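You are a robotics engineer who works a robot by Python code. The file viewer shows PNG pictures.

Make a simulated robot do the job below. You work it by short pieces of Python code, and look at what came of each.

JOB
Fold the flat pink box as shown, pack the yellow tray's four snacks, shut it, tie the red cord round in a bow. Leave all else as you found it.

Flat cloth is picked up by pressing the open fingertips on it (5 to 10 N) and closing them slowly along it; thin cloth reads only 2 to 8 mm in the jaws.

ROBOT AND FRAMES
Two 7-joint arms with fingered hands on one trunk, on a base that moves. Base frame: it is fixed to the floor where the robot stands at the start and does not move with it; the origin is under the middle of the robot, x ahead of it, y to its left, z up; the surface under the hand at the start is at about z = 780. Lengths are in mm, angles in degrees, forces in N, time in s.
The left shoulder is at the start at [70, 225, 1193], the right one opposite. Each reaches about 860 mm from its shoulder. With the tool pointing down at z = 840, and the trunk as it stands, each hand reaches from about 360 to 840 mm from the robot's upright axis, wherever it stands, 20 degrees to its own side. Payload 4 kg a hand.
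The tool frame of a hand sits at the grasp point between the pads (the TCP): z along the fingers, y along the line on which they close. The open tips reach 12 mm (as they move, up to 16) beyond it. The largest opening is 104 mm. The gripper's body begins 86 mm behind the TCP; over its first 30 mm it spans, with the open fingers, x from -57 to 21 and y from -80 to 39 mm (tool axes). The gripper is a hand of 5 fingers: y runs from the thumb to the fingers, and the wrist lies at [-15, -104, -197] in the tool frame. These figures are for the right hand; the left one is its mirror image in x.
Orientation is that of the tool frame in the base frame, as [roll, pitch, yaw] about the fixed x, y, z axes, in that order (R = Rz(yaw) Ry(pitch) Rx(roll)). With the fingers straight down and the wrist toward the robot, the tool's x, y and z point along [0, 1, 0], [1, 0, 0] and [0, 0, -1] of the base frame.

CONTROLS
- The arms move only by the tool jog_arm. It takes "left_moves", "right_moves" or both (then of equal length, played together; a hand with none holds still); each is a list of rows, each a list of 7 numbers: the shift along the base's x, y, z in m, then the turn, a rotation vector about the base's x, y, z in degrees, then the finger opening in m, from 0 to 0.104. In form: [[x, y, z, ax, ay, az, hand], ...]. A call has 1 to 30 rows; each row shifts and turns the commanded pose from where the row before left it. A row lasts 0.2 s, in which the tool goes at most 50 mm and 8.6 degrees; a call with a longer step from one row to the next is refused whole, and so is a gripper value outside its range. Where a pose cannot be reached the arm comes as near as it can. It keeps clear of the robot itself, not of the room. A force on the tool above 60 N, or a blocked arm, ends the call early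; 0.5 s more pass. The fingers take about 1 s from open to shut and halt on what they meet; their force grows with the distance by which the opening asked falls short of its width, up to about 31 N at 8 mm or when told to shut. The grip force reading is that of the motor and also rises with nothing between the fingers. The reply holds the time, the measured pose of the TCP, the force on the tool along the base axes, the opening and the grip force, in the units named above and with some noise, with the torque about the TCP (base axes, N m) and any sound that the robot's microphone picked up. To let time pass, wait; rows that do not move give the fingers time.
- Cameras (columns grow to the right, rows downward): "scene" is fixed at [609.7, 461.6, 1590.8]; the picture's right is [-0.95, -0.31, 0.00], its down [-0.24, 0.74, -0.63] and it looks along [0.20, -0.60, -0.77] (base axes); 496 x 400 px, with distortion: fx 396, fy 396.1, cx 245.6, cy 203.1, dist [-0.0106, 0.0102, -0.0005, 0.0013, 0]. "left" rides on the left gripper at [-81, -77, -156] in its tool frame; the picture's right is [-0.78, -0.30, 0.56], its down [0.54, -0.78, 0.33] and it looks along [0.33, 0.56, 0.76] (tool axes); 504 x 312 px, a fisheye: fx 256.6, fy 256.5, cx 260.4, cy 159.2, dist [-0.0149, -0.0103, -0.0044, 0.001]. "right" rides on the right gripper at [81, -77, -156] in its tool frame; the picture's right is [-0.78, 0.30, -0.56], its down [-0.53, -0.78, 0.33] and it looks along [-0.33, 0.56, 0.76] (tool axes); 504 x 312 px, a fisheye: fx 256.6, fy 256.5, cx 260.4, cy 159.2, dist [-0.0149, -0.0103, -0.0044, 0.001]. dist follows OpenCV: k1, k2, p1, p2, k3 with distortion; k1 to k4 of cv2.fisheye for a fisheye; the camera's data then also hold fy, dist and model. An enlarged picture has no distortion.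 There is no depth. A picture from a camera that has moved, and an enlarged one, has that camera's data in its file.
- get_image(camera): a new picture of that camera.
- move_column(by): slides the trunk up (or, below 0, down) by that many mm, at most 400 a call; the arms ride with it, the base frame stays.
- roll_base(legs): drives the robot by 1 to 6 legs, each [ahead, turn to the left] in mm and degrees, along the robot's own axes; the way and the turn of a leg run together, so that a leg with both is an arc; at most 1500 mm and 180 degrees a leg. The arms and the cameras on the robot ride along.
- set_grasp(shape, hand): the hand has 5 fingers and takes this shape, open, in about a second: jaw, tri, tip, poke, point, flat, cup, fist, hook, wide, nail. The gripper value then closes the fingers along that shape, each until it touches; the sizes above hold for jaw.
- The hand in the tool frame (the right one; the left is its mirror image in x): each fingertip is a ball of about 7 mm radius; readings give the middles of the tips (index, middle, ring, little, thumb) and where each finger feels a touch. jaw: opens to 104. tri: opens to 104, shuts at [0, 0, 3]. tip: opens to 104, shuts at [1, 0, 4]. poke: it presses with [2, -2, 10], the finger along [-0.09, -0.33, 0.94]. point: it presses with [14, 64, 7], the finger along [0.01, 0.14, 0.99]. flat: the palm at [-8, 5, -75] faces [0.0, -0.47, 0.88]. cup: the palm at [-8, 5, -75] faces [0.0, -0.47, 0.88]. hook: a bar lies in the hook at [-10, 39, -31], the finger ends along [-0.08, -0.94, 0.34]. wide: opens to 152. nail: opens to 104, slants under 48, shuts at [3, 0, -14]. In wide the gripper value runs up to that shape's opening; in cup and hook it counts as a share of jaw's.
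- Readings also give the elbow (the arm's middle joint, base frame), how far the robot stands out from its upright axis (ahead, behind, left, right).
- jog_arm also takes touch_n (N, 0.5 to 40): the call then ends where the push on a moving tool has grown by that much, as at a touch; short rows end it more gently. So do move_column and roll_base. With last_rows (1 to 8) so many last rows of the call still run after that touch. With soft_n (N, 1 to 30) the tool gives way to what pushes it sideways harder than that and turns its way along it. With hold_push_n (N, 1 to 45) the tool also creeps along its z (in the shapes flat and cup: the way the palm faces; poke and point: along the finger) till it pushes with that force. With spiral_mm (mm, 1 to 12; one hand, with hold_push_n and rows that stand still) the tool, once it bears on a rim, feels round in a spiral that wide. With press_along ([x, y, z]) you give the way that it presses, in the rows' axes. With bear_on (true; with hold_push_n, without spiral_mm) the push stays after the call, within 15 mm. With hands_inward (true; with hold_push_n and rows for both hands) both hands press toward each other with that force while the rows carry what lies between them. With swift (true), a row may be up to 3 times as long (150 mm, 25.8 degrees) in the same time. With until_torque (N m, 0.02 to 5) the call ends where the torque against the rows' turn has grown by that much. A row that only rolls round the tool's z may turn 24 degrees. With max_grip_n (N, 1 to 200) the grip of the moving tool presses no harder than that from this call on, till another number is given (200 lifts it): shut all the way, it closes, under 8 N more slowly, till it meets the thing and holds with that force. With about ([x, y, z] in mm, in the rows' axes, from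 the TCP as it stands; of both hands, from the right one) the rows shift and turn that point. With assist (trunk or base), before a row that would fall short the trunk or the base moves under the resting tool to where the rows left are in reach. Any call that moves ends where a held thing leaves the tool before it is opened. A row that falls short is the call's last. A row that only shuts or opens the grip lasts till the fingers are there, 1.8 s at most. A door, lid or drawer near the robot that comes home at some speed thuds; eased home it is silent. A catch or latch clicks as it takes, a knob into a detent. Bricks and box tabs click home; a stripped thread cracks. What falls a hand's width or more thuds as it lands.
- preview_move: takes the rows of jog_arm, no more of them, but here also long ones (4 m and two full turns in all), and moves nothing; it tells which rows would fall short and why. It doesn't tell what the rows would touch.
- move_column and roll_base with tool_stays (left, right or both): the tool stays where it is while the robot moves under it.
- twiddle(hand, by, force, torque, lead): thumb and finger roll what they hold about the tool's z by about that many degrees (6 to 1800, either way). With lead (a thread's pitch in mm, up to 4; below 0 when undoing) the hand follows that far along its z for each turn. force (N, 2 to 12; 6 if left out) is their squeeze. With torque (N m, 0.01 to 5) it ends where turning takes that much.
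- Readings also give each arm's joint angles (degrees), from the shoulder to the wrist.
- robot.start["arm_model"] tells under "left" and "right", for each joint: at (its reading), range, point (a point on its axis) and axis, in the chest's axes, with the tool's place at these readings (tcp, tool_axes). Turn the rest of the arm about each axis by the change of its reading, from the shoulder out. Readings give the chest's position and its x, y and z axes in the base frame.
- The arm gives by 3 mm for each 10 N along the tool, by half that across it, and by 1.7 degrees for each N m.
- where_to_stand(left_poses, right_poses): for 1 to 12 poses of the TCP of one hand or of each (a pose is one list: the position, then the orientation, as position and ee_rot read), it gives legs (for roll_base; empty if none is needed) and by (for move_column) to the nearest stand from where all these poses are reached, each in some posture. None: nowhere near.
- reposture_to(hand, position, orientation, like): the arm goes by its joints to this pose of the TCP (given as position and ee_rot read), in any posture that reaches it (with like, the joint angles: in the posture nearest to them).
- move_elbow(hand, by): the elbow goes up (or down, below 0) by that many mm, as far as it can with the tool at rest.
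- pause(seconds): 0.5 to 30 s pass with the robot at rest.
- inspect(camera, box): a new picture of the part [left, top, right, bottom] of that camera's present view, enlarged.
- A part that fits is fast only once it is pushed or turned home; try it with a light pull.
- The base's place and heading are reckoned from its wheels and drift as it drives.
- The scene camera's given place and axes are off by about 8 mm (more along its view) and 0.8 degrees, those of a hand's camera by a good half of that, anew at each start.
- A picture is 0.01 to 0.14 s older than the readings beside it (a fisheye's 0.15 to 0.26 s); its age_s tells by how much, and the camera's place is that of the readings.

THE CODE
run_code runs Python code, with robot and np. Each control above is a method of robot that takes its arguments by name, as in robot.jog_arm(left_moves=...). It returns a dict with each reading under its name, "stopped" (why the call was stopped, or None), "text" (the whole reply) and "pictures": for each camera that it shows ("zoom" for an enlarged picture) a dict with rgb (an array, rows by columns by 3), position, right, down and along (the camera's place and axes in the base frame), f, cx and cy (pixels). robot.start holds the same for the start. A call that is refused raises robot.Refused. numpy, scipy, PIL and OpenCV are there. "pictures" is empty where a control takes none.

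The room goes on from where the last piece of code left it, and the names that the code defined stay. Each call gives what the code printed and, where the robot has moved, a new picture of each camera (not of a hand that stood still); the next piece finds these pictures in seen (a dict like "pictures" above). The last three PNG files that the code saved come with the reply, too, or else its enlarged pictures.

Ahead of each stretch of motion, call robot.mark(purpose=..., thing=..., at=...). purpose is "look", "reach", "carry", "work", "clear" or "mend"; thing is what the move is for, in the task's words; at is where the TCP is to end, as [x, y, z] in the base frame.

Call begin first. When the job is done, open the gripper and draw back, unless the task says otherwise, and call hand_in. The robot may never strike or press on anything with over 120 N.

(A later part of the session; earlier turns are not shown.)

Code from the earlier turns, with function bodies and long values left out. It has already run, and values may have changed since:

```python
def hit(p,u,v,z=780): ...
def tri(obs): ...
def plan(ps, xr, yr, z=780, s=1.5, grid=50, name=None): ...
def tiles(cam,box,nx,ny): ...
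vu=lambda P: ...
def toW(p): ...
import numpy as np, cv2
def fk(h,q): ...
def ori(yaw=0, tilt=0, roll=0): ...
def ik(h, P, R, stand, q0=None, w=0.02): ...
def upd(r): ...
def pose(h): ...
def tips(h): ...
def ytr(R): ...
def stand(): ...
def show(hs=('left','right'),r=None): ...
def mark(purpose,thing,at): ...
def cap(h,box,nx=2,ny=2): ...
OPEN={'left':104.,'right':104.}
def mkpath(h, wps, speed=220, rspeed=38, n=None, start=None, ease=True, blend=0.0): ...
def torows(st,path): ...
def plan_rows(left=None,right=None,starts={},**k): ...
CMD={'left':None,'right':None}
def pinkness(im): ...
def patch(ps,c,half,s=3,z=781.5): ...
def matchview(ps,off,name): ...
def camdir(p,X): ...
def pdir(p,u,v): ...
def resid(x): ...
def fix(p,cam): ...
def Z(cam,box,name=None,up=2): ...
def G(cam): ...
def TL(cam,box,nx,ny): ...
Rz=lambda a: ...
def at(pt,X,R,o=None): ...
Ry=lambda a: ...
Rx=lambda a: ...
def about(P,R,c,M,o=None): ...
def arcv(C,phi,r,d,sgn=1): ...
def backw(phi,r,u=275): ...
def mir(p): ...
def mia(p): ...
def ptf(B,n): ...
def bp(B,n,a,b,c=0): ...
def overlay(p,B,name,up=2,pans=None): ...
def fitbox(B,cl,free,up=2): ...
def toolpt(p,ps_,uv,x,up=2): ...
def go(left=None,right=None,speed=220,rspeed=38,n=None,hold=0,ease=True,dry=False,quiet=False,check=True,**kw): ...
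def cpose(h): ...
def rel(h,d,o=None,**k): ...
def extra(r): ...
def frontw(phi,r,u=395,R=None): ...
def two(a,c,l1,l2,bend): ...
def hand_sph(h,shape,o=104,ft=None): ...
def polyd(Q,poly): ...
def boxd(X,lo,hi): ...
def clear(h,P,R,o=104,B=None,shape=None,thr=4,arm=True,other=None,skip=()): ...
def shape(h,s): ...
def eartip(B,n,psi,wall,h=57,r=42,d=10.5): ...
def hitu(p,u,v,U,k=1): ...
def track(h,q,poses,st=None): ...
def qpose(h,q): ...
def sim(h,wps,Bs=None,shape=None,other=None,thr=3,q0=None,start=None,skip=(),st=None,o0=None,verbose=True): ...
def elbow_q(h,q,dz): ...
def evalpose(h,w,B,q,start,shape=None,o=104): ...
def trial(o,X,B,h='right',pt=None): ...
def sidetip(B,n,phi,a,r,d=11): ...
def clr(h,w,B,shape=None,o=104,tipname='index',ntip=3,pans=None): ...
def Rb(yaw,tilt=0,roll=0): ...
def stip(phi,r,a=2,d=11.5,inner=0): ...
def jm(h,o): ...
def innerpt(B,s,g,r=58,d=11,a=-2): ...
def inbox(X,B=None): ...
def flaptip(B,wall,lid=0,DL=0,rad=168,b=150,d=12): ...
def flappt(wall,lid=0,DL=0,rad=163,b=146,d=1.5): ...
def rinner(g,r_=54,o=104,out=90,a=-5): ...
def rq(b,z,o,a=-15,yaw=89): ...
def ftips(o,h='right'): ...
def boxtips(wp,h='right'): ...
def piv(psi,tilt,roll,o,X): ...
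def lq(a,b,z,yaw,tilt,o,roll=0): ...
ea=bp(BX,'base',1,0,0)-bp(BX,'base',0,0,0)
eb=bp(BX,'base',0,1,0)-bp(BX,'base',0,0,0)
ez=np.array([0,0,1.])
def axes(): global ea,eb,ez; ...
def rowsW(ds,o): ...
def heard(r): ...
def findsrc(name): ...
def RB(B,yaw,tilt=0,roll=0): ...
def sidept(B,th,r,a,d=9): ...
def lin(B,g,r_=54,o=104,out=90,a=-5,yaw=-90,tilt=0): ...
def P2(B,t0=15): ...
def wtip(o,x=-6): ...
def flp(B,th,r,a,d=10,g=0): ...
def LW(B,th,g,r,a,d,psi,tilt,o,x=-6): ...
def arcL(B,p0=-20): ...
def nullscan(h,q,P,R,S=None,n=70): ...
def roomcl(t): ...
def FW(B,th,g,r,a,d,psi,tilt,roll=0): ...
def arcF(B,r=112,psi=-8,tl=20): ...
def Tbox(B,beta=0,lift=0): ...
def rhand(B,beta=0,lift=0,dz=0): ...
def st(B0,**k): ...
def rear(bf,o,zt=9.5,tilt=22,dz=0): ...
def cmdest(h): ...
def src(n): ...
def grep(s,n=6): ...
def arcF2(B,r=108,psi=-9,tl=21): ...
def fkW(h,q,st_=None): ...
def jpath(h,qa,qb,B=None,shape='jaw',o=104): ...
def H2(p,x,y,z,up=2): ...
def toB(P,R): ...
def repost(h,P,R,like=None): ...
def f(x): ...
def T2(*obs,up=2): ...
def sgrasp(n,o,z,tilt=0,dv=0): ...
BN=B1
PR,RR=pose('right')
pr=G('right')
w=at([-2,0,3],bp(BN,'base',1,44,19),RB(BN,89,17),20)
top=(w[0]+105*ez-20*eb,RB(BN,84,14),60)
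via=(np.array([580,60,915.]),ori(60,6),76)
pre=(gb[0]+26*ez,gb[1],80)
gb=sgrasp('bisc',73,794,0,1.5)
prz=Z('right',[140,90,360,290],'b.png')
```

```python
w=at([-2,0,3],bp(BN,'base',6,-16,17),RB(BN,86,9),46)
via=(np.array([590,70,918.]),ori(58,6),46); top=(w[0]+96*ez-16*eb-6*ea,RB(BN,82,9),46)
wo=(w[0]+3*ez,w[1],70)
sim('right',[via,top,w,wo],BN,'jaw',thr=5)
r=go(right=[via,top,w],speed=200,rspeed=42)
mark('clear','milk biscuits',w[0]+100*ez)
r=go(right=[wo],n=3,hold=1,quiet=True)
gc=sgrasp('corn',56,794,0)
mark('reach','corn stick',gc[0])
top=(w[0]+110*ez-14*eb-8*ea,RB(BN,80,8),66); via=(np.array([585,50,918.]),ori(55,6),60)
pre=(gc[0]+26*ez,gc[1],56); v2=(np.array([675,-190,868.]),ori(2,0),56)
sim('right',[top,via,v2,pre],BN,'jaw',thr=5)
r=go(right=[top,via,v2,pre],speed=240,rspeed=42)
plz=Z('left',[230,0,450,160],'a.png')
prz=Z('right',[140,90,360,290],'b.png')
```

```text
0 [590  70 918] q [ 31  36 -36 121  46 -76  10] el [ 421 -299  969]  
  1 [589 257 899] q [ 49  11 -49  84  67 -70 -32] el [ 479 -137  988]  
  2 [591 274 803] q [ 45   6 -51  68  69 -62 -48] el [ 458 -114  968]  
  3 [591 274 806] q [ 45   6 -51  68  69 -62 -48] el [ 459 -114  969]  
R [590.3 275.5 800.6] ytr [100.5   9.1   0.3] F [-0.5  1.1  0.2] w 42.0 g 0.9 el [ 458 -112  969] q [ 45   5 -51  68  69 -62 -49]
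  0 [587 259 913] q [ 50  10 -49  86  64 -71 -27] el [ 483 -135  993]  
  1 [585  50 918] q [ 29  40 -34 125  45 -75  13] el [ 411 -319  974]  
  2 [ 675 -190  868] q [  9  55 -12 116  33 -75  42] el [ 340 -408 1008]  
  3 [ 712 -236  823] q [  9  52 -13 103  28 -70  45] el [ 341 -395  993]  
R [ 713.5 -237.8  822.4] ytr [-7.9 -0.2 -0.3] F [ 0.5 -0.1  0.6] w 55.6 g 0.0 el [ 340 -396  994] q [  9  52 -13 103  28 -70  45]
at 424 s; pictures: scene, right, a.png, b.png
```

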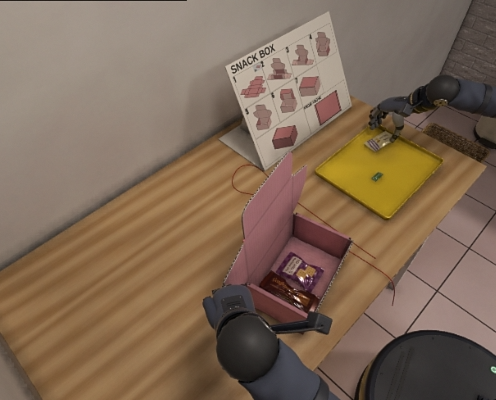

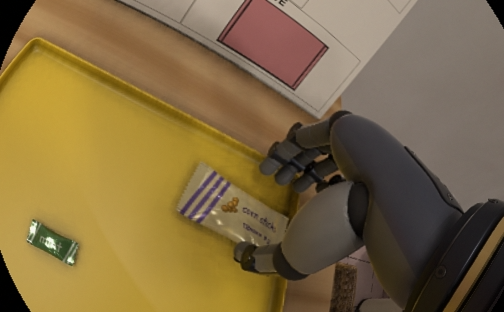

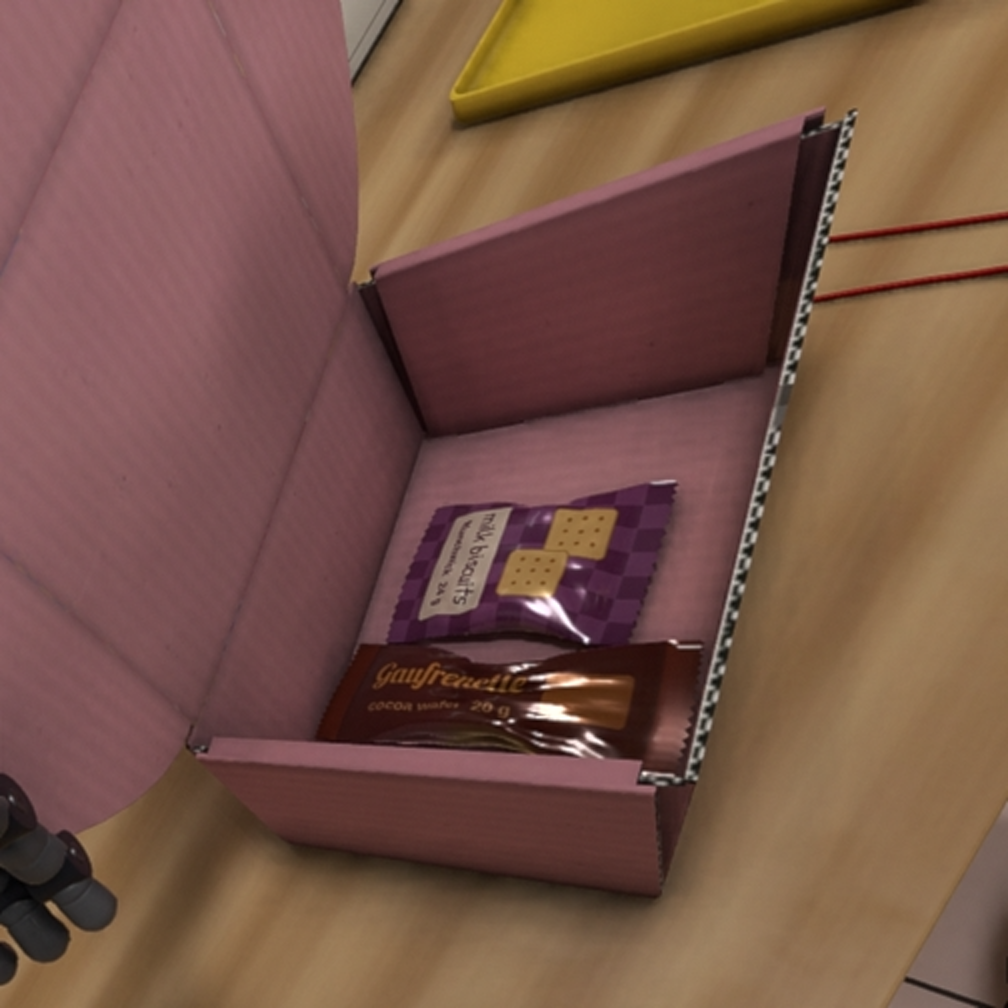

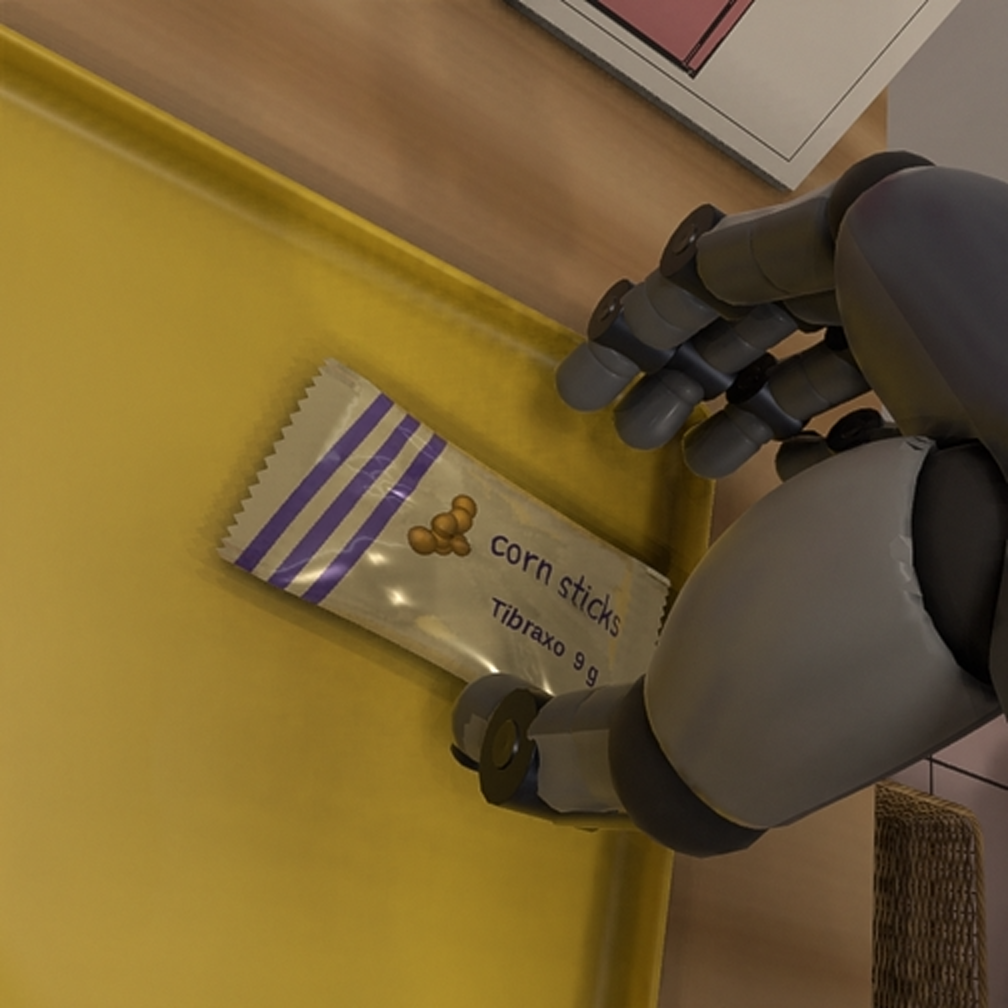

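```python
gc=sgrasp('corn',55,793.5,0,-1)
r=go(right=[gc],speed=60)
r=go(right=[(gc[0],gc[1],27)],n=3,hold=2,max_grip_n=4)
mark('carry','corn sticks',bp(BN,'base',8,16,34))
r=rel('right',(-12,25,48),speed=130)
prz=Z('right',[140,90,360,290],'b.png')
```

```text
R [ 710.1 -234.4  796.7] ytr [-8.4  0.2  0. ] F [ 0.2 -0.6 -0.4] w 55.7 g 0.1 el [ 333 -387  986] q [  8  50 -14 101  25 -67  46]
  >>  Lmean [0.26 0.01 0.12] | Rmean [-0.09 -0.1   0.2 ]
R [ 710.6 -235.6  798. ] ytr [-7.9  0.2  0. ] F [ 0.2 -0.6  0.4] w 31.3 g 3.6 el [ 338 -394  984] q [  8  50 -14 101  26 -66  45]
R [ 700.9 -211.3  845.2] ytr [-8.   0.2  0. ] F [-0.1  0.5 -0.1] w 24.2 g 0.9 el [ 343 -392  991] q [ 10  51 -13 109  26 -76  47]
at 428 s; pictures: scene, right, b.png
```

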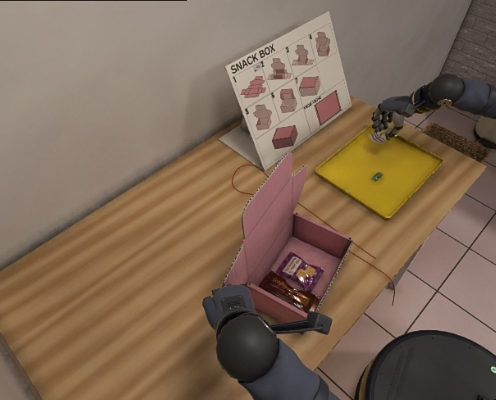

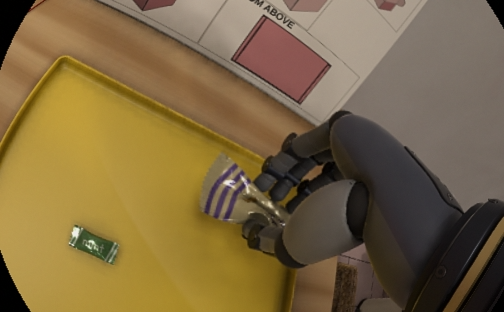

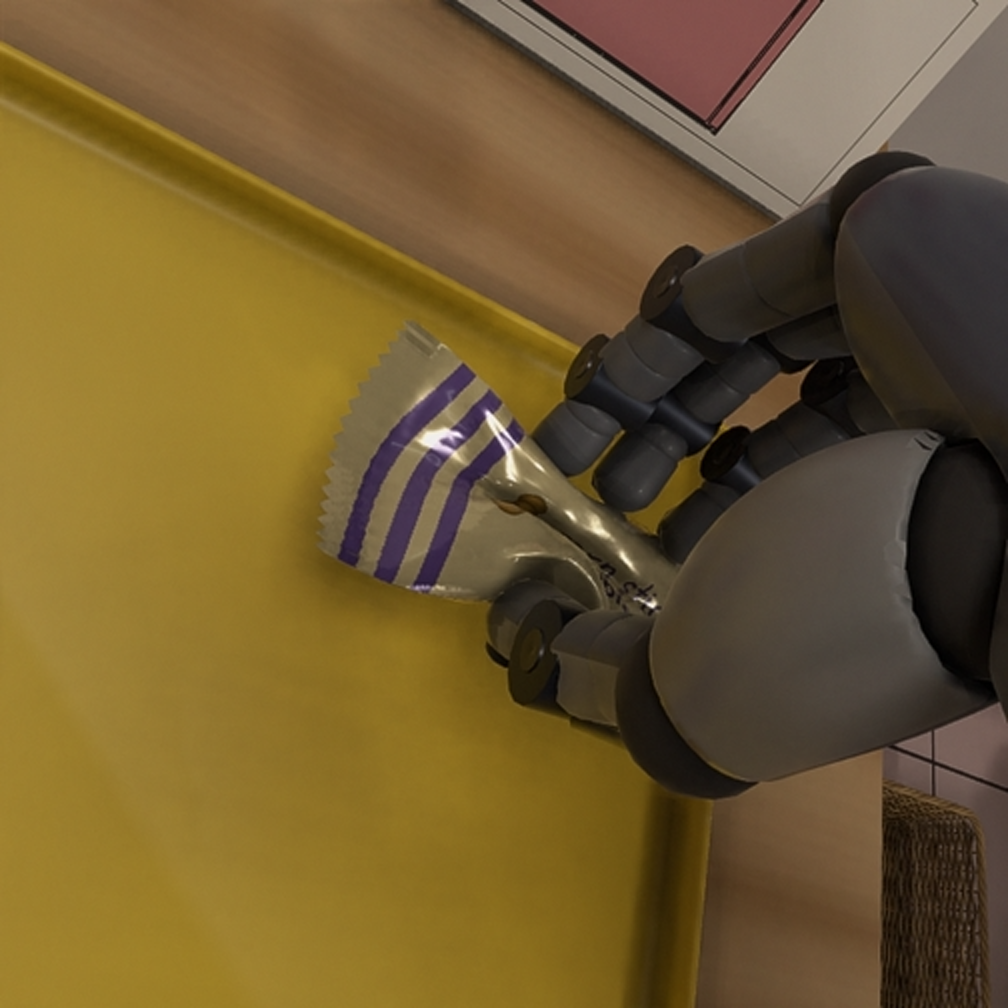

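```python
w=at([-2,0,3],bp(BN,'base',7,16,33),RB(BN,84,10),27)
via=(np.array([590,70,922.]),ori(56,6),27); top=(w[0]+84*ez-22*eb-6*ea,RB(BN,80,10),27)
wo=(w[0]+3*ez,w[1],48)
sim('right',[via,top,w,wo],BN,'jaw',thr=5)
r=go(right=[via,top,w],speed=200,rspeed=42)
mark('clear','corn sticks',w[0]+90*ez)
r=go(right=[wo],n=3,hold=1,quiet=True)
gm=at([2,0,3],[638,-109,792],ori(1,0),32)
mark('reach','mint',gm[0])
top=(w[0]+92*ez-20*eb-8*ea,RB(BN,78,8),44); via=(np.array([585,60,916.]),ori(52,6),38)
pre=(gm[0]+22*ez,gm[1],32); v2=(np.array([622,-85,858.]),ori(10,0),32)
r=go(right=[top,via,v2,pre],speed=240,rspeed=42)
plz=Z('left',[230,0,450,160],'a.png')
prz=Z('right',[190,130,320,260],'b.png')
```

```text
0 [590  70 922] q [ 32  36 -37 122  45 -76  13] el [ 424 -299  971]  
  1 [584 283 903] q [ 50   8 -50  82  64 -67 -28] el [ 479 -121  991]  
  2 [585 305 819] q [ 46   3 -53  67  67 -60 -43] el [460 -94 975]  
  3 [585 305 822] q [ 47   3 -52  67  67 -60 -43] el [460 -95 976]  
R [583.9 305.8 817.8] ytr [97.9  9.7  0.2] F [-0.  -0.4  0.7] w 24.2 g 0.9 el [461 -95 975] q [ 46   3 -53  68  67 -60 -43]
R [ 641.1 -109.5  817.1] ytr [ 1.   0.3 -0.1] F [-0.9 -0.5 -0.1] w 33.8 g 0.1 el [ 339 -361  960] q [ 10  44 -24 118  16 -79  51]
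at 437 s; pictures: scene, right, a.png, b.png
```

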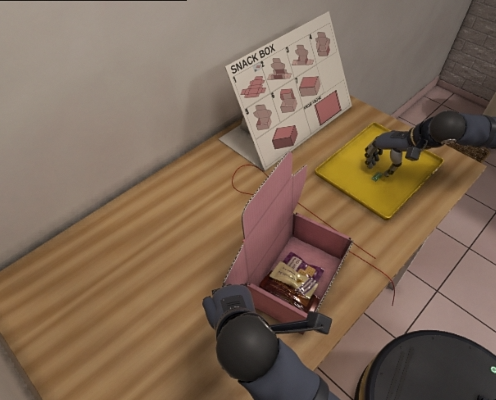

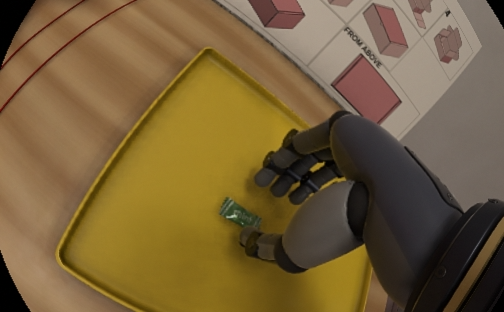

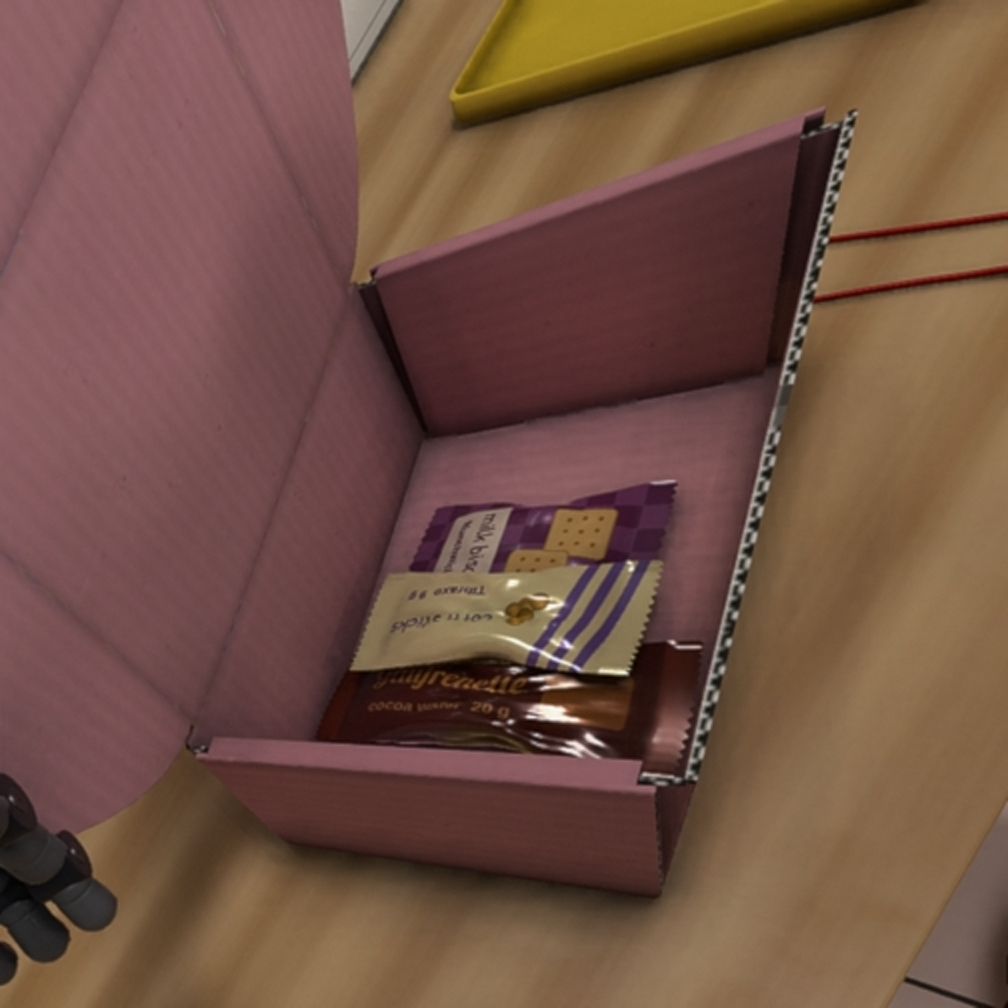

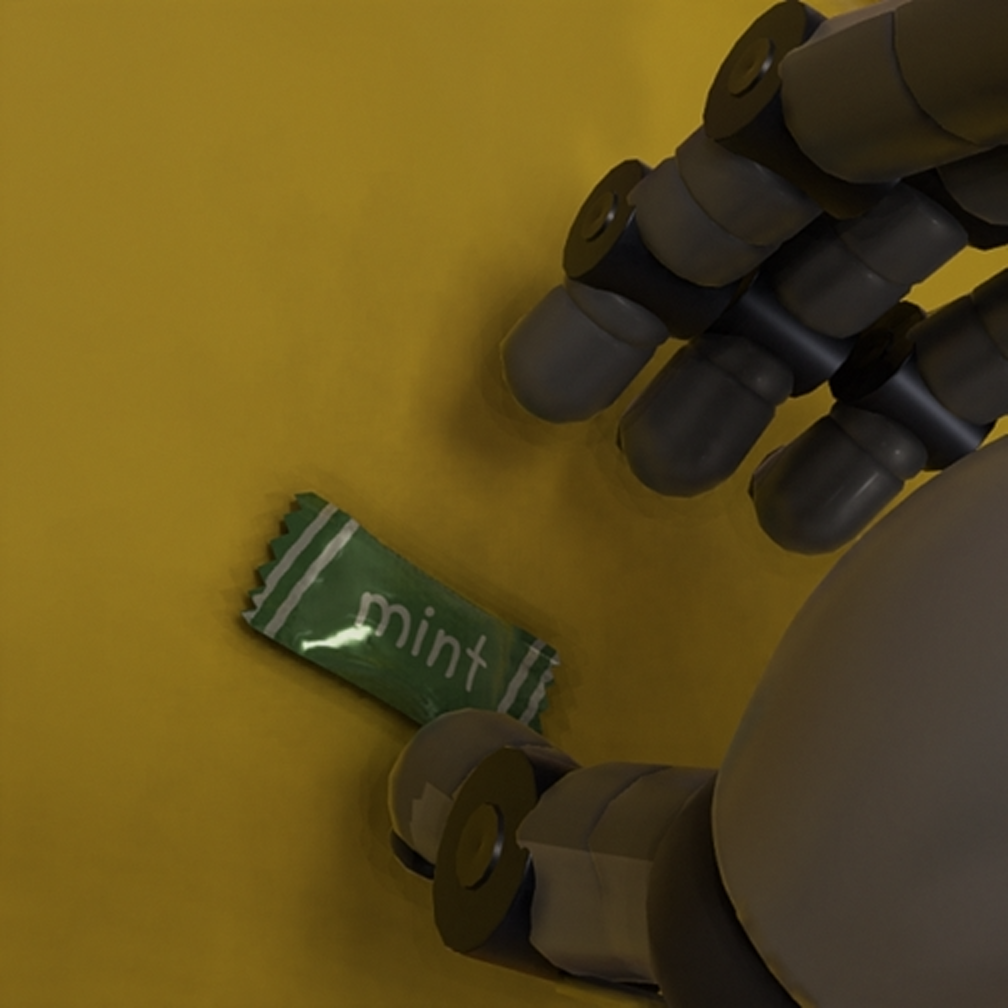

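```python
m=H2(prz,400,615,788); print(np.round(m,1))
for c in [(440,506),(540,505),(677,481),(703,642),(693,740),(355,648)]: print(inbox(H2(plz,*c,792)))
for ps_,tl,a,b in ((45,-14,0,-68),(35,-12,2,-64),(55,-20,0,-70)):
    R=RB(BN,ps_,tl); P=bp(BN,'base',a,b,0); T=ftips(26)@R.T; P[2]=783+7.5-T[:,2].min(); w=(P,R,26); print(ps_,boxtips(w).tolist())
    sim('right',[(np.array([570,60,925.]),ori(40,-5),12),(w[0]+100*ez,R,12),w],[None,BN,st(BN,T=100)],'jaw',thr=6)
```

```text
[ 639.2 -107.1  788. ]
[ 43.8 -51.5   9. ]
[  2.7 -45.2   9. ]
[-42.1 -48.2   9. ]
[-61.9  19.7   9. ]
[-65.8  56.4   9. ]
[61.5 18.9  9. ]
45 [[8.8, -50.7, 7.5], [20.8, -62.7, 7.5], [34.2, -73.4, 11.1], [47.6, -81.2, 24.3], [-14.8, -82.8, 18.9]]
  0 [570  60 925] q [ 35  29 -39 124  36 -98  30] el [ 438 -259  964]  
  1 [600 223 899] q [ 52   5 -51  85  40 -92  12] el [ 484 -102 1003]  
  2 [600 223 799] q [ 45   5 -55  78  35 -79   9] el [ 458 -110  969]  index-table 3, middle-table 3, index-base 0, middle-base 0, ring-base 4, ring-B 6, little-B 3, palm-B 3, little-lid 1, palm-lid 1, cuff-T -4, wrist-T 2, thumb-IR 5
35 [[13.9, -48.3, 7.5], [23.7, -62.3, 7.5], [34.9, -75.2, 11.2], [46.4, -85.4, 24.5], [-15.3, -76.1, 17.5]]
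  0 [570  60 925] q [ 35  29 -39 124  36 -98  30] el [ 438 -259  964]  
  1 [601 227 899] q [ 51   4 -51  87  34 -92  22] el [ 477 -100  994]  
  2 [601 227 799] q [ 43   5 -55  80  29 -79  20] el [ 451 -110  962]  index-table 3, middle-table 3, index-base 0, middle-base 0, ring-base 4, ring-B 2, little-B 4, palm-B 4, ring-lid 4, little-lid 3, palm-lid 2, cuff-T 2, little-IR 4
55 [[5.1, -52.3, 7.5], [19.0, -62.0, 7.5], [34.3, -69.9, 10.9], [49.6, -74.1, 23.6], [-11.8, -86.9, 22.9]]
  0 [570  60 925] q [ 35  29 -39 124  36 -98  30] el [ 438 -259  964]  
  1 [601 221 901] q [ 56   3 -52  78  46 -94   2] el [ 493  -85 1022]  little-lid 5, palm-lid 6
  2 [601 221 801] q [ 49   3 -56  71  42 -82  -2] el [470 -91 988]  index-table 3, middle-table 3, index-base 0, middle-base 0, ring-base 4, ring-B 5, little-B -2, palm-B -1, ring-lid 5, little-lid -3, palm-lid -3, cuff-T -20, wrist-T -14, fore-T -2, thumb-IR 5
at 437 s; pictures: none, as the robot has not moved
```

```python
gm=at([2,0,3],[639,-107.5,792.3],ori(1,0),30)
r=go(right=[gm],speed=50,touch_n=2.5)
r=upd(robot.jog_arm(right_moves=rowsW([(0,0,0.5)],7),max_grip_n=4)); extra(r); OPEN['right']=7; CMD['right']=None
mark('carry','mint',bp(BN,'base',-12,-68,16))
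r=rel('right',(-6,14,45),speed=130)
prz=Z('right',[190,130,320,260],'b.png')
R=RB(BN,42,-11); P=bp(BN,'base',-12,-68,0); T=ftips(26)@R.T; P[2]=783+9-T[:,2].min(); wm=(P,R,26); print(boxtips(wm).tolist())
sim('right',[(np.array([575,70,915.]),ori(38,-5),7),(wm[0]+98*ez-8*eb,R,7),wm],[None,BN,st(BN,T=100)],'jaw',thr=6)
```

```text
>> stopped in row 4 (right hand): the force on the tool changed by as much as was asked; the commanded pose now l right_touch: [-, -, -, -, [3.3, -26.2, 12.0]]
R [ 637.3 -108.4  796.1] ytr [1.3 0.1 0.2] F [ 0.5 -0.1  0.5] w 31.5 g 0.1 el [ 333 -362  955] q [  8  44 -25 116  15 -76  51]
  >>  right_touch: [[6.1, 7.6, 5.4], -, -, -, [0.4, -6.5, 6.2]]
  >> stopped in row 2 (right hand): the held thing left the tool; the commanded pose is now the measured one 
R [ 633.7 -105.   817.3] ytr [1.3 0.1 0.2] F [ 0.2 -0.1  0.5] w 13.0 g 4.2 el [ 339 -357  955] q [ 10  43 -24 119  16 -80  51]
[[-2.0, -50.9, 9.0], [9.4, -63.5, 9.0], [22.1, -75.0, 12.7], [34.6, -83.9, 26.1], [-27.7, -82.1, 18.3]]
  0 [575  70 915] q [ 35  27 -40 122  33 -97  31] el [ 437 -247  957]  
  1 [590 212 898] q [ 49   7 -50  92  37 -91  16] el [ 475 -119  986]  
  2 [588 220 800] q [ 42   7 -54  84  31 -78  14] el [ 447 -124  956]  index-table 5, middle-table 5, index-base 2, middle-base 2, ring-base 5, little-IR 5, thumb-IR 5
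at 440 s; pictures: scene, right, b.png
```

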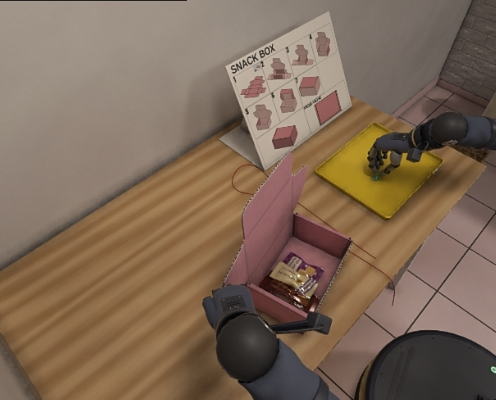

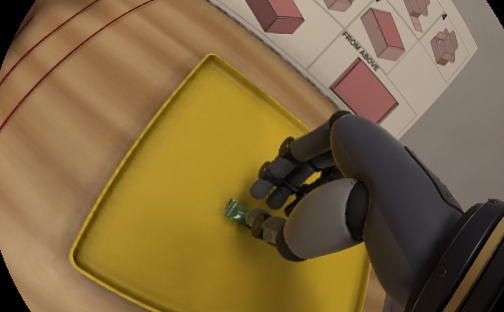

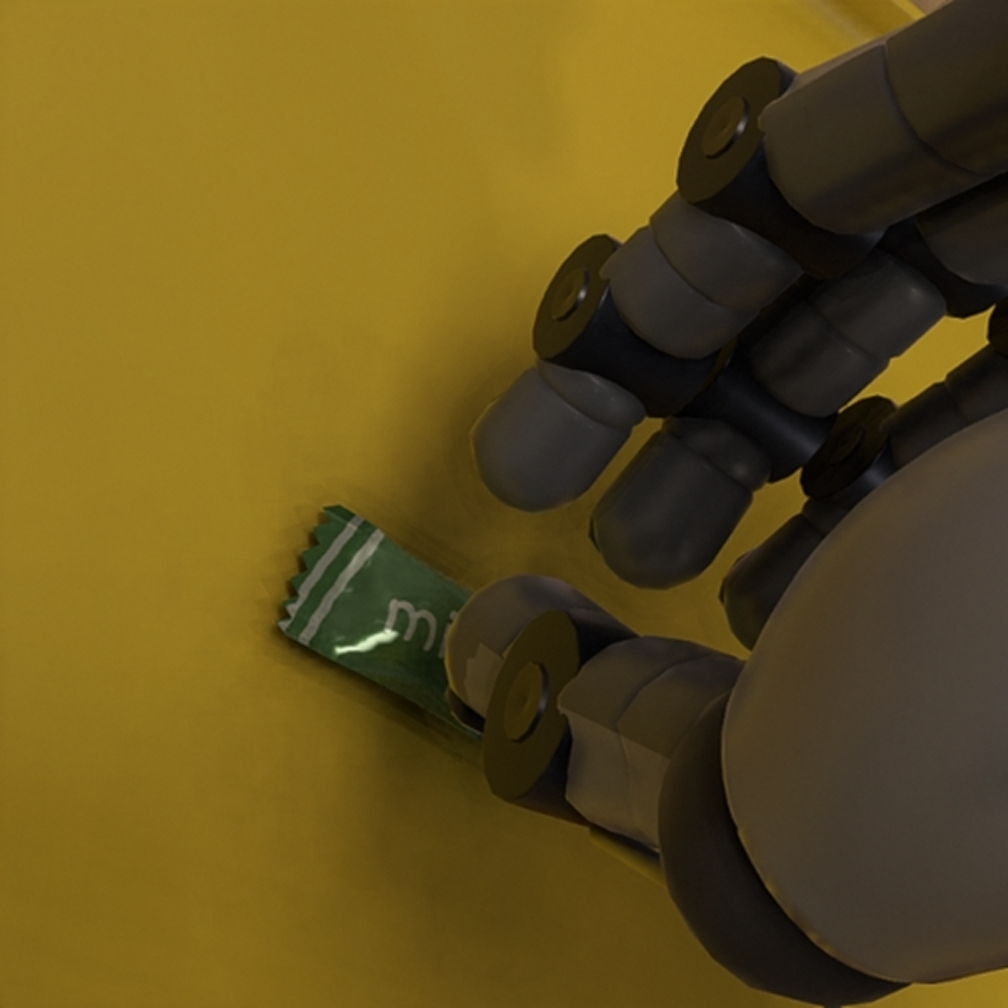

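```python
c1=H2(prz,330,505,788); c2=H2(prz,279,630,788); print(np.round(c1,1),np.round(c2,1))
mark('mend','mint',[639,-107,783])
shape('right','nail'); OPEN['right']=104; CMD['right']=None
r=go(right=[(np.array([638,-110,806.]),ori(1,0),27)],n=4,hold=2)
PR,RR=pose('right'); print(np.round((np.array(tips('right'))-PR)@RR,1))
prz=Z('right',[190,110,340,260],'b.png')
```

```text
[642.  -90.3 788. ] [626.5 -90.9 788. ]
right nail 96.5 [[2.4, 56.4, 2.5], [-8.6, -3.3, -44.8], [-25.0, -7.5, -52.6], [-35.7, -9.1, -56.8], [-0.3, -57.4, 2.8]]
  >>  Lmean [-0.36  0.05 -0.14] | Rmean [-0.04 -0.38  0.05]
R [ 639.  -109.6  807.5] ytr [0.8 0.  0.2] F [-0.4 -0.3  0.2] w 30.2 g 0.0 el [ 337 -360  955] q [  9  43 -24 117  16 -78  51]
[[  2.6  20.6 -13.9]
 [ -9.1  -3.3 -47.6]
 [-24.4  -6.8 -55.4]
 [-36.7  -8.  -61.8]
 [  1.6 -23.6 -14.8]]
at 443 s; pictures: scene, right, b.png
```

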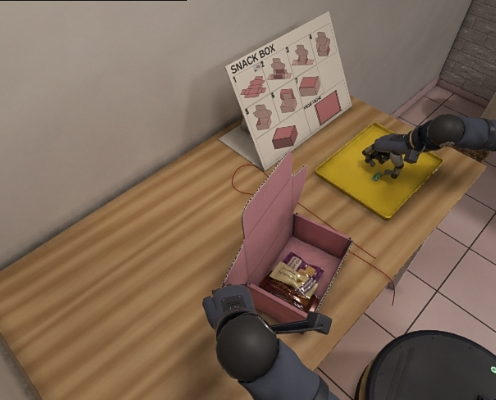

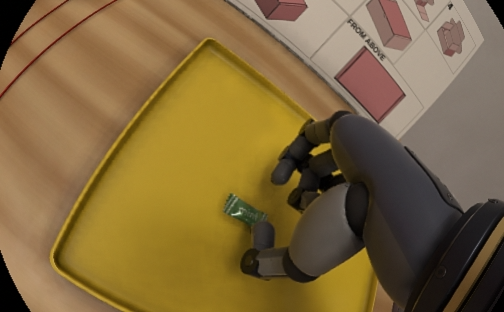

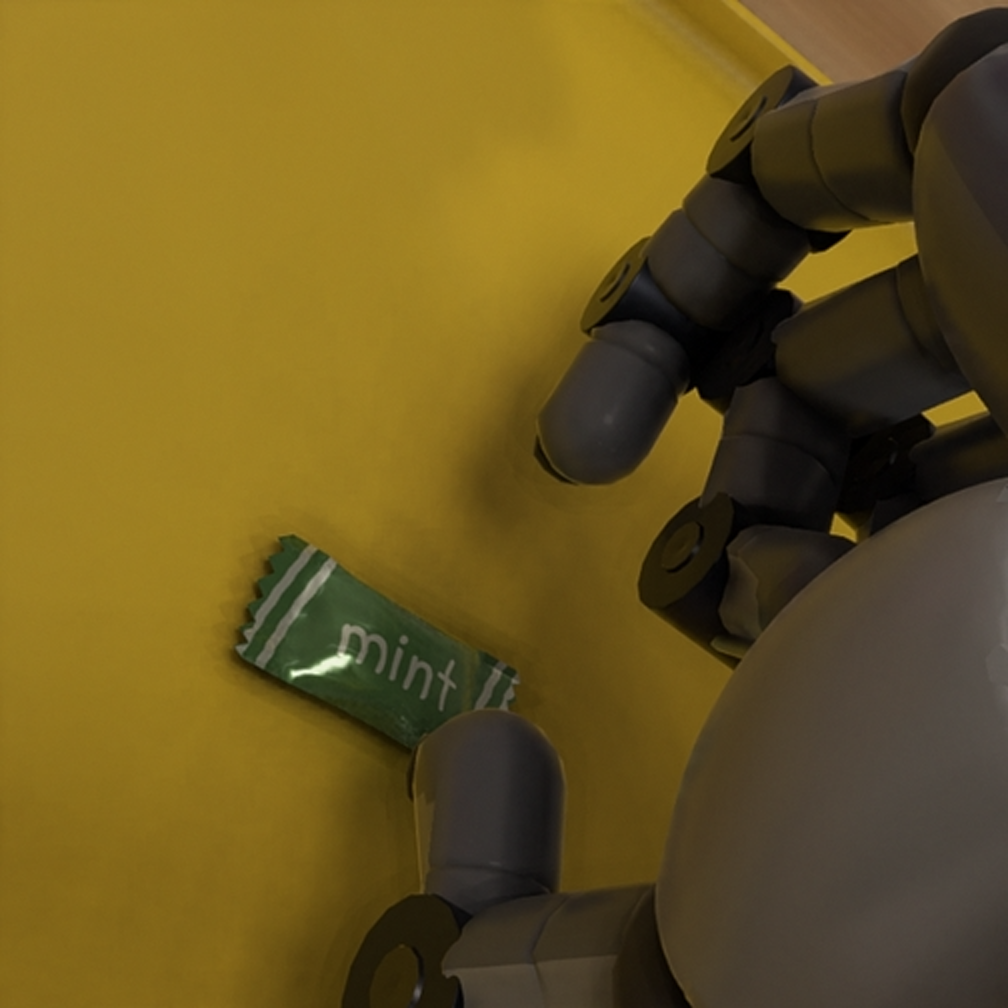

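```python
m=H2(prz,378,640,788); print(np.round(m,1))
w=at([2,-1.5,0],[m[0],m[1],781.5],ori(1,0),27)
r=go(right=[w],speed=70,quiet=True)
r=upd(robot.jog_arm(right_moves=rowsW([(0,0,-1)]*3+[(0,0,0)]*3,27),hold_push_n=3)); extra(r); show(('right',))
r=upd(robot.jog_arm(right_moves=rowsW([(0,0,0)],0),hold_push_n=3,max_grip_n=5)); extra(r); show(('right',))
mark('carry','mint',bp(BN,'base',-12,-68,0))
r=upd(robot.jog_arm(right_moves=rowsW([(0,0,8)]*4,0))); extra(r); OPEN['right']=0; CMD['right']=None; show(('right',))
prz=Z('right',[190,110,340,260],'b.png')
```

```text
[ 640.8 -107.   788. ]
  >>  right_touch: [[5.7, 16.1, -6.8], -, -, -, [2.1, -21.7, -7.0]] | Lmean [ 0.24  0.25 -0.26] | Rmean [-0.66 -0.67  4.1 ]
R [ 641.3 -109.2  777.1] ytr [1.2 0.4 0.2] F [-1.  -1.5  2.9] w 26.5 g 0.1 el [ 325 -353  947] q [  7  42 -25 113  13 -73  51]
  >>  right_touch: [[5.3, 7.3, -8.1], -, -, -, [2.8, -14.7, -9.3]]
R [ 641.2 -109.4  777. ] ytr [1.2 0.4 0.2] F [-0.3 -0.8  2.9] w 16.2 g 0.1 el [ 325 -353  947] q [  7  42 -25 113  13 -73  51]
  >>  right_touch: [[2.5, 5.8, -12.4], -, -, -, [2.9, -8.8, -12.0]]
R [ 641.2 -112.   806.1] ytr [1.2 0.1 0. ] F [-0.3  0.1  0.6] w 9.6 g 5.7 el [ 334 -356  954] q [  9  43 -24 117  16 -78  50]
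at 447 s; pictures: scene, right, b.png
```

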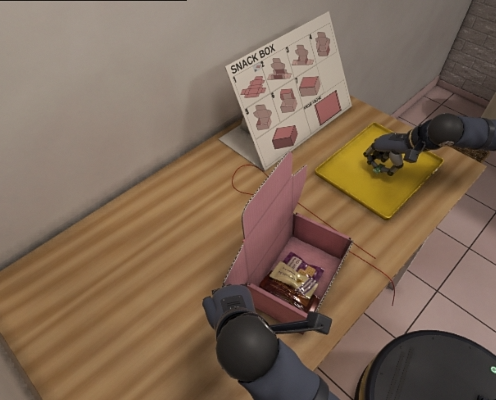

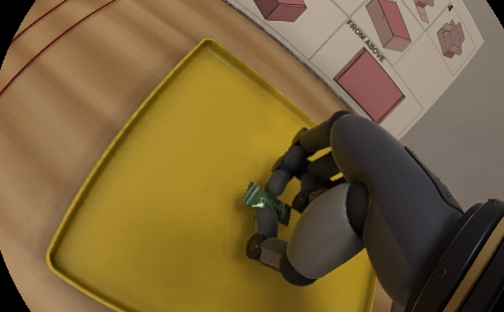

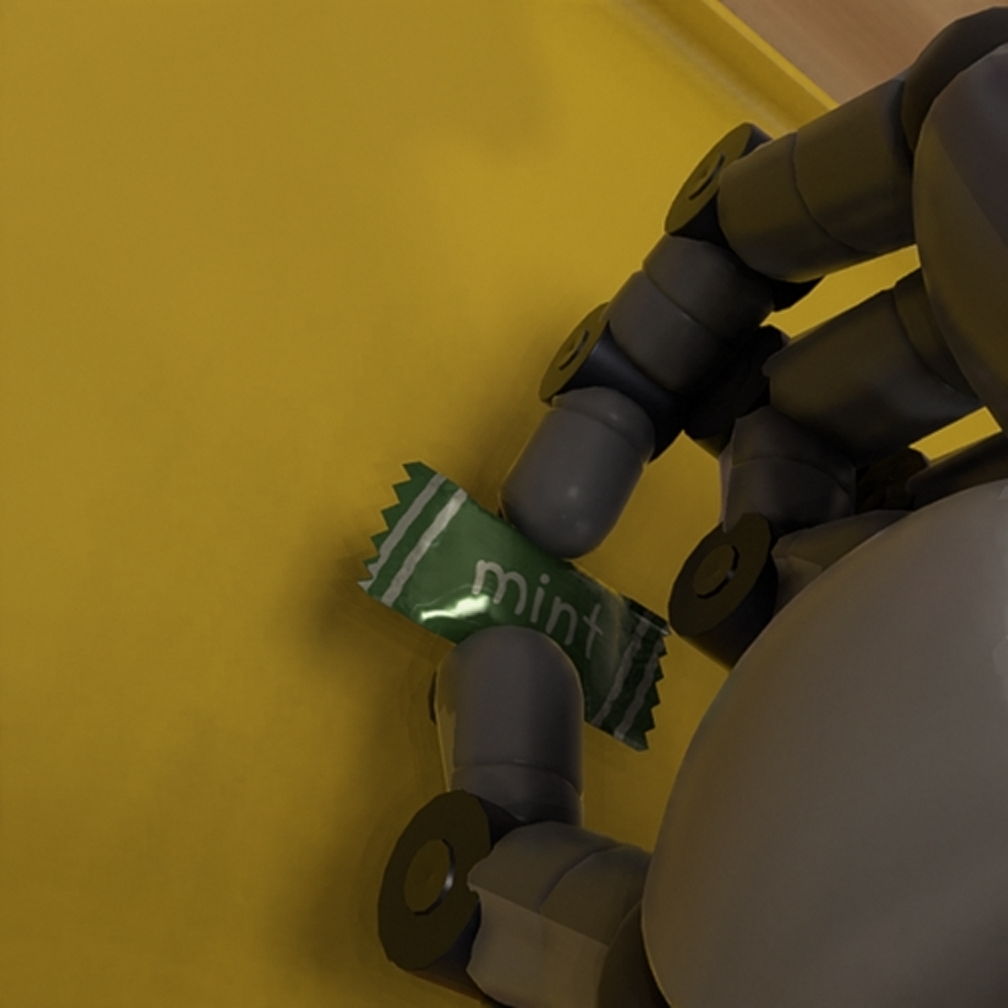

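```python
w=at([3,-1,-13],bp(BN,'base',4,-24,27),RB(BN,72,0),0)
via=(np.array([590,60,900.]),ori(48,0),0); top=(w[0]+84*ez-14*eb-4*ea,RB(BN,70,0),0)
sim('right',[via,top,w],BN,'tip',thr=4,skip=('index-base','thumb-base'))
r=go(right=[(pose('right')[0]+[-10,30,45],ori(10,0),0),via,top,w],speed=190,rspeed=42)
mark('clear','mint',w[0]+90*ez)
r=go(right=[(w[0]+2*ez,w[1],30)],n=2,hold=2,quiet=True)
r=go(right=[(bp(BN,'base',-10,-70,125),RB(BN,82,-6),40)] if False else [(w[0]+70*ez,w[1],34),(bp(BN,'base',-10,-85,128),RB(BN,84,-6),60)],speed=170)
plz=Z('left',[230,0,450,160],'a.png')
pz=Z('scene',[230,190,370,330],'b.png')
```

```text
0 [590  60 900] q [ 32  34 -38 121  39 -83  20] el [ 424 -287  964]  
  1 [596 253 881] q [ 49   8 -52  84  53 -73 -15] el [ 479 -125  989]  
  2 [596 267 797] q [ 45   5 -54  73  53 -63 -24] el [ 459 -111  969]  
  >>  right_touch: [[2.3, 6.4, -10.8], -, -, -, [3.0, -8.9, -8.1]]
R [594.8 271.2 796.9] ytr [85.9  0.   0.1] F [ 0.3 -0.3 -0.2] w 9.7 g 4.8 el [ 458 -109  968] q [ 45   5 -54  72  52 -64 -24]
R [593.6 203.  911.1] ytr [98.  -5.7 -0.1] F [ 0.4 -0.1 -0.5] w 59.6 g 0.1 el [ 497 -139 1012] q [ 54  12 -50  86  64 -85 -28]
at 454 s; pictures: scene, right, a.png, b.png
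```

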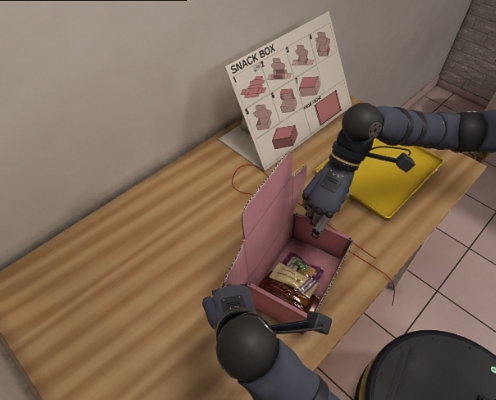

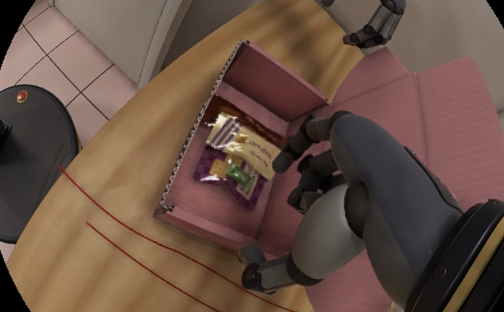

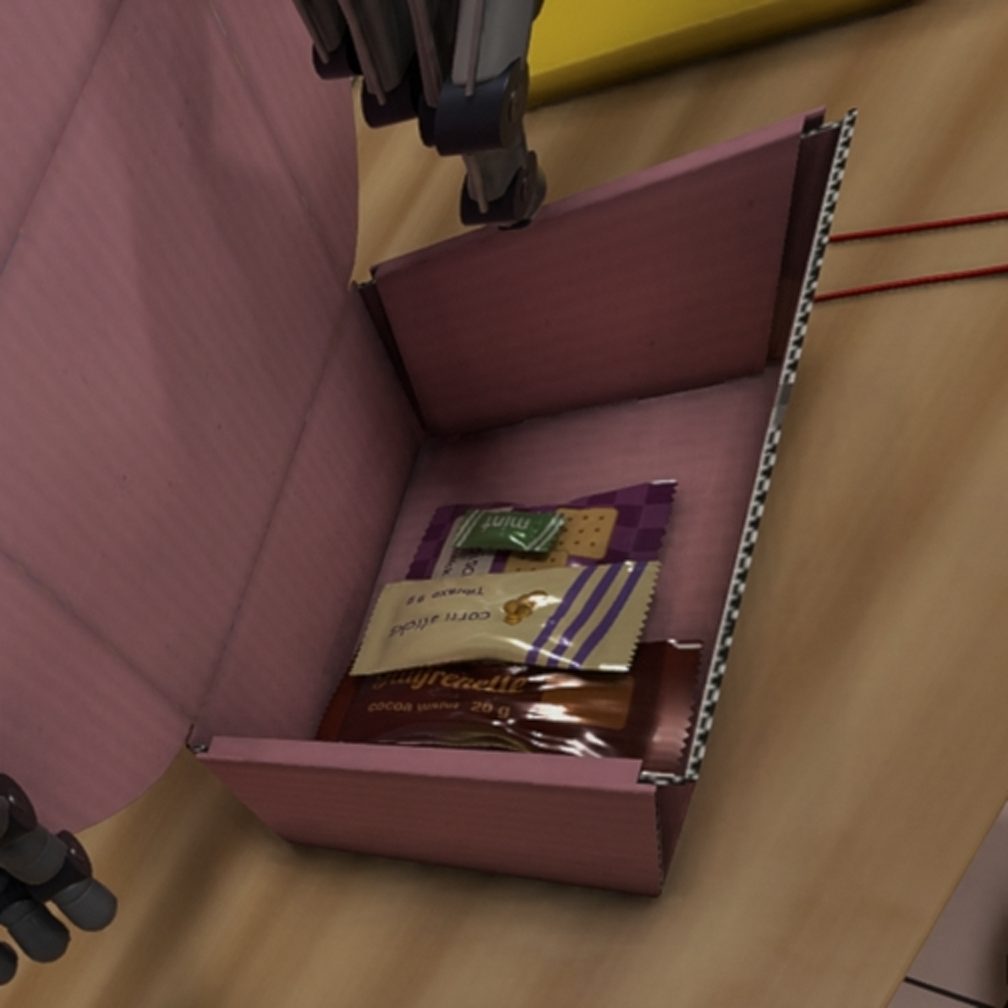

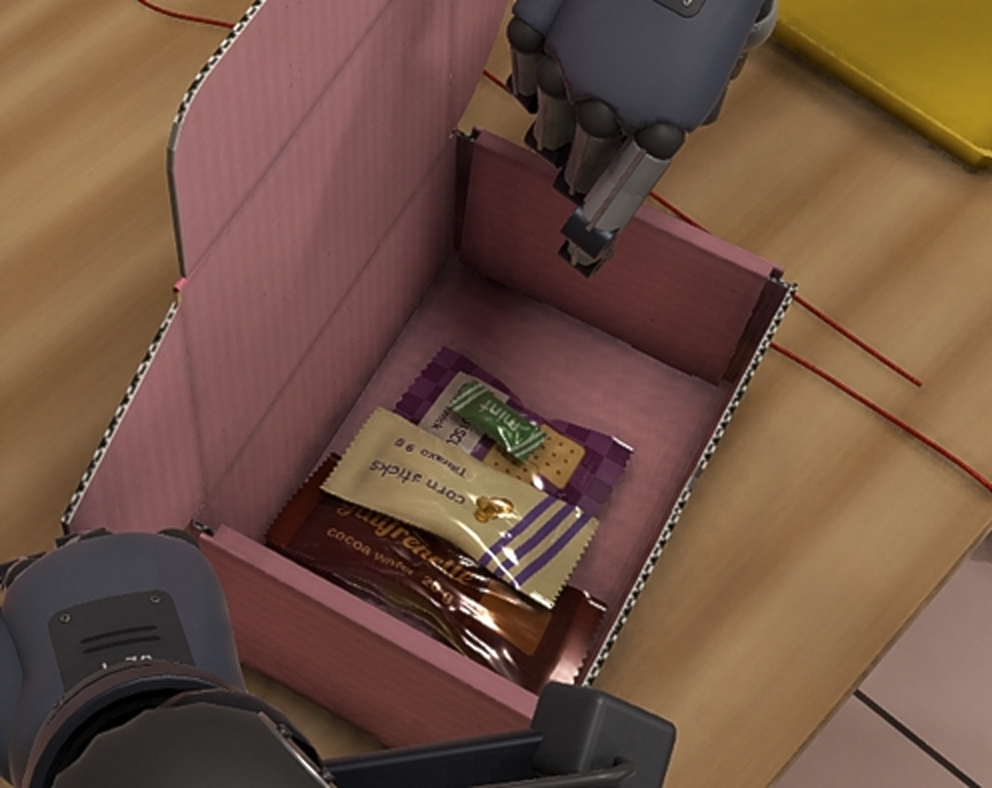

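```python
pr=G('right')
B1=st(BN)
fitbox(B1,[(pz,(795,287),'F',(-150.5,-105.3)),(pz,(452,132),'B',(150.5,-105.3)),(pz,(195,527),'B',(150.5,105.3)),(pz,(180,287),'lid',(281.5,97)),(pz,(460,252),'base',(66,-100)),(pz,(66,525),'DL',(248,172)),
 (plz,(855,110),'F',(-150.5,-105.3)),(plz,(693,778),'F',(-150.5,105.3)),(plz,(660,891),'base',(-67.5,108)),(plz,(190,740),'B',(150.5,105.3)),(plz,(355,287),'B',(150.5,-105.3)),
 (pr,(494,82),'F',(-150.5,105.3)),(pr,(326,412),'F',(-150.5,-105.3))],['x','y','yaw','F','B','lid','DL'])
BN=B1; BX=BN; axes()
def DLw(B,ph,d,h,psi,tl,rl,o=50,c=-9,side='left',lam=0):
    Bs=st(B,**{'DL' if side=='left' else 'DR':ph},lid=B['lid']+lam); s=1 if side=='left' else -1
    return at(ftips(o,side)[0],bp(Bs,'DL' if side=='left' else 'DR',150.5+h,s*(97+d),c),RB(B,s*psi,tl,s*rl),o),Bs
S=[DLw(BN,4,110,50,-25,0,0,c=-22),DLw(BN,4,56,50,-20,0,0,c=-18)]+[DLw(BN,ph,54,50,ps_,0,rl,lam=lam) for ph,ps_,rl,lam in [(10,-18,-2,3),(35,-16,-6,5),(60,-14,-10,4),(85,-12,-14,2),(112,-10,-18,0)]]
Ra=RB(BN,86,-14); anc=at(jm('right',104),bp(BN,'base',-6,-66,13),Ra,104)
sim('right',[(anc[0]+70*ez+6*eb,Ra,104),anc],BN,'jaw',thr=5)
sim('left',[s[0] for s in S],[s[1] for s in S],'jaw',thr=4,other=(anc[0],anc[1],104,'jaw'))
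```

```text
{'x': 583.9, 'y': 287.8, 'yaw': 13.9, 'F': 87.4, 'B': 85.1, 'lid': 0.4, 'DL': 1.6} res [3.  3.9 3.7 0.2 4.1 0.6 1.5 2.4 3.3 2.9 3.5 4.2 0.5]
  0 [591 171 884] q [ 54  14 -54  87  62 -89 -28] el [ 498 -153 1012]  
  1 [593 165 814] q [ 48  15 -56  82  59 -81 -33] el [ 480 -161  988]  
  0 [594 524 918] q [ 36  37 -11  87  53 -81 -17] el [214 508 992]  
  1 [606 469 918] q [ 35  33 -15  94  44 -82  -4] el [225 489 977]  
  2 [589 462 919] q [ 32  34 -13  98  45 -84   0] el [212 489 971]  index-DL -1
  3 [566 450 919] q [ 28  35 -10 103  47 -85   4] el [192 489 962]  index-DL -1
  4 [552 430 919] q [ 24  34  -8 107  48 -86   8] el [181 483 952]  index-DL -1
  5 [548 407 920] q [ 23  32  -7 110  48 -86  13] el [179 473 943]  index-DL -1
  6 [556 381 922] q [ 23  29  -8 111  47 -86  17] el [186 459 935]  index-DL -1
at 454 s; pictures: none, as the robot has not moved
```

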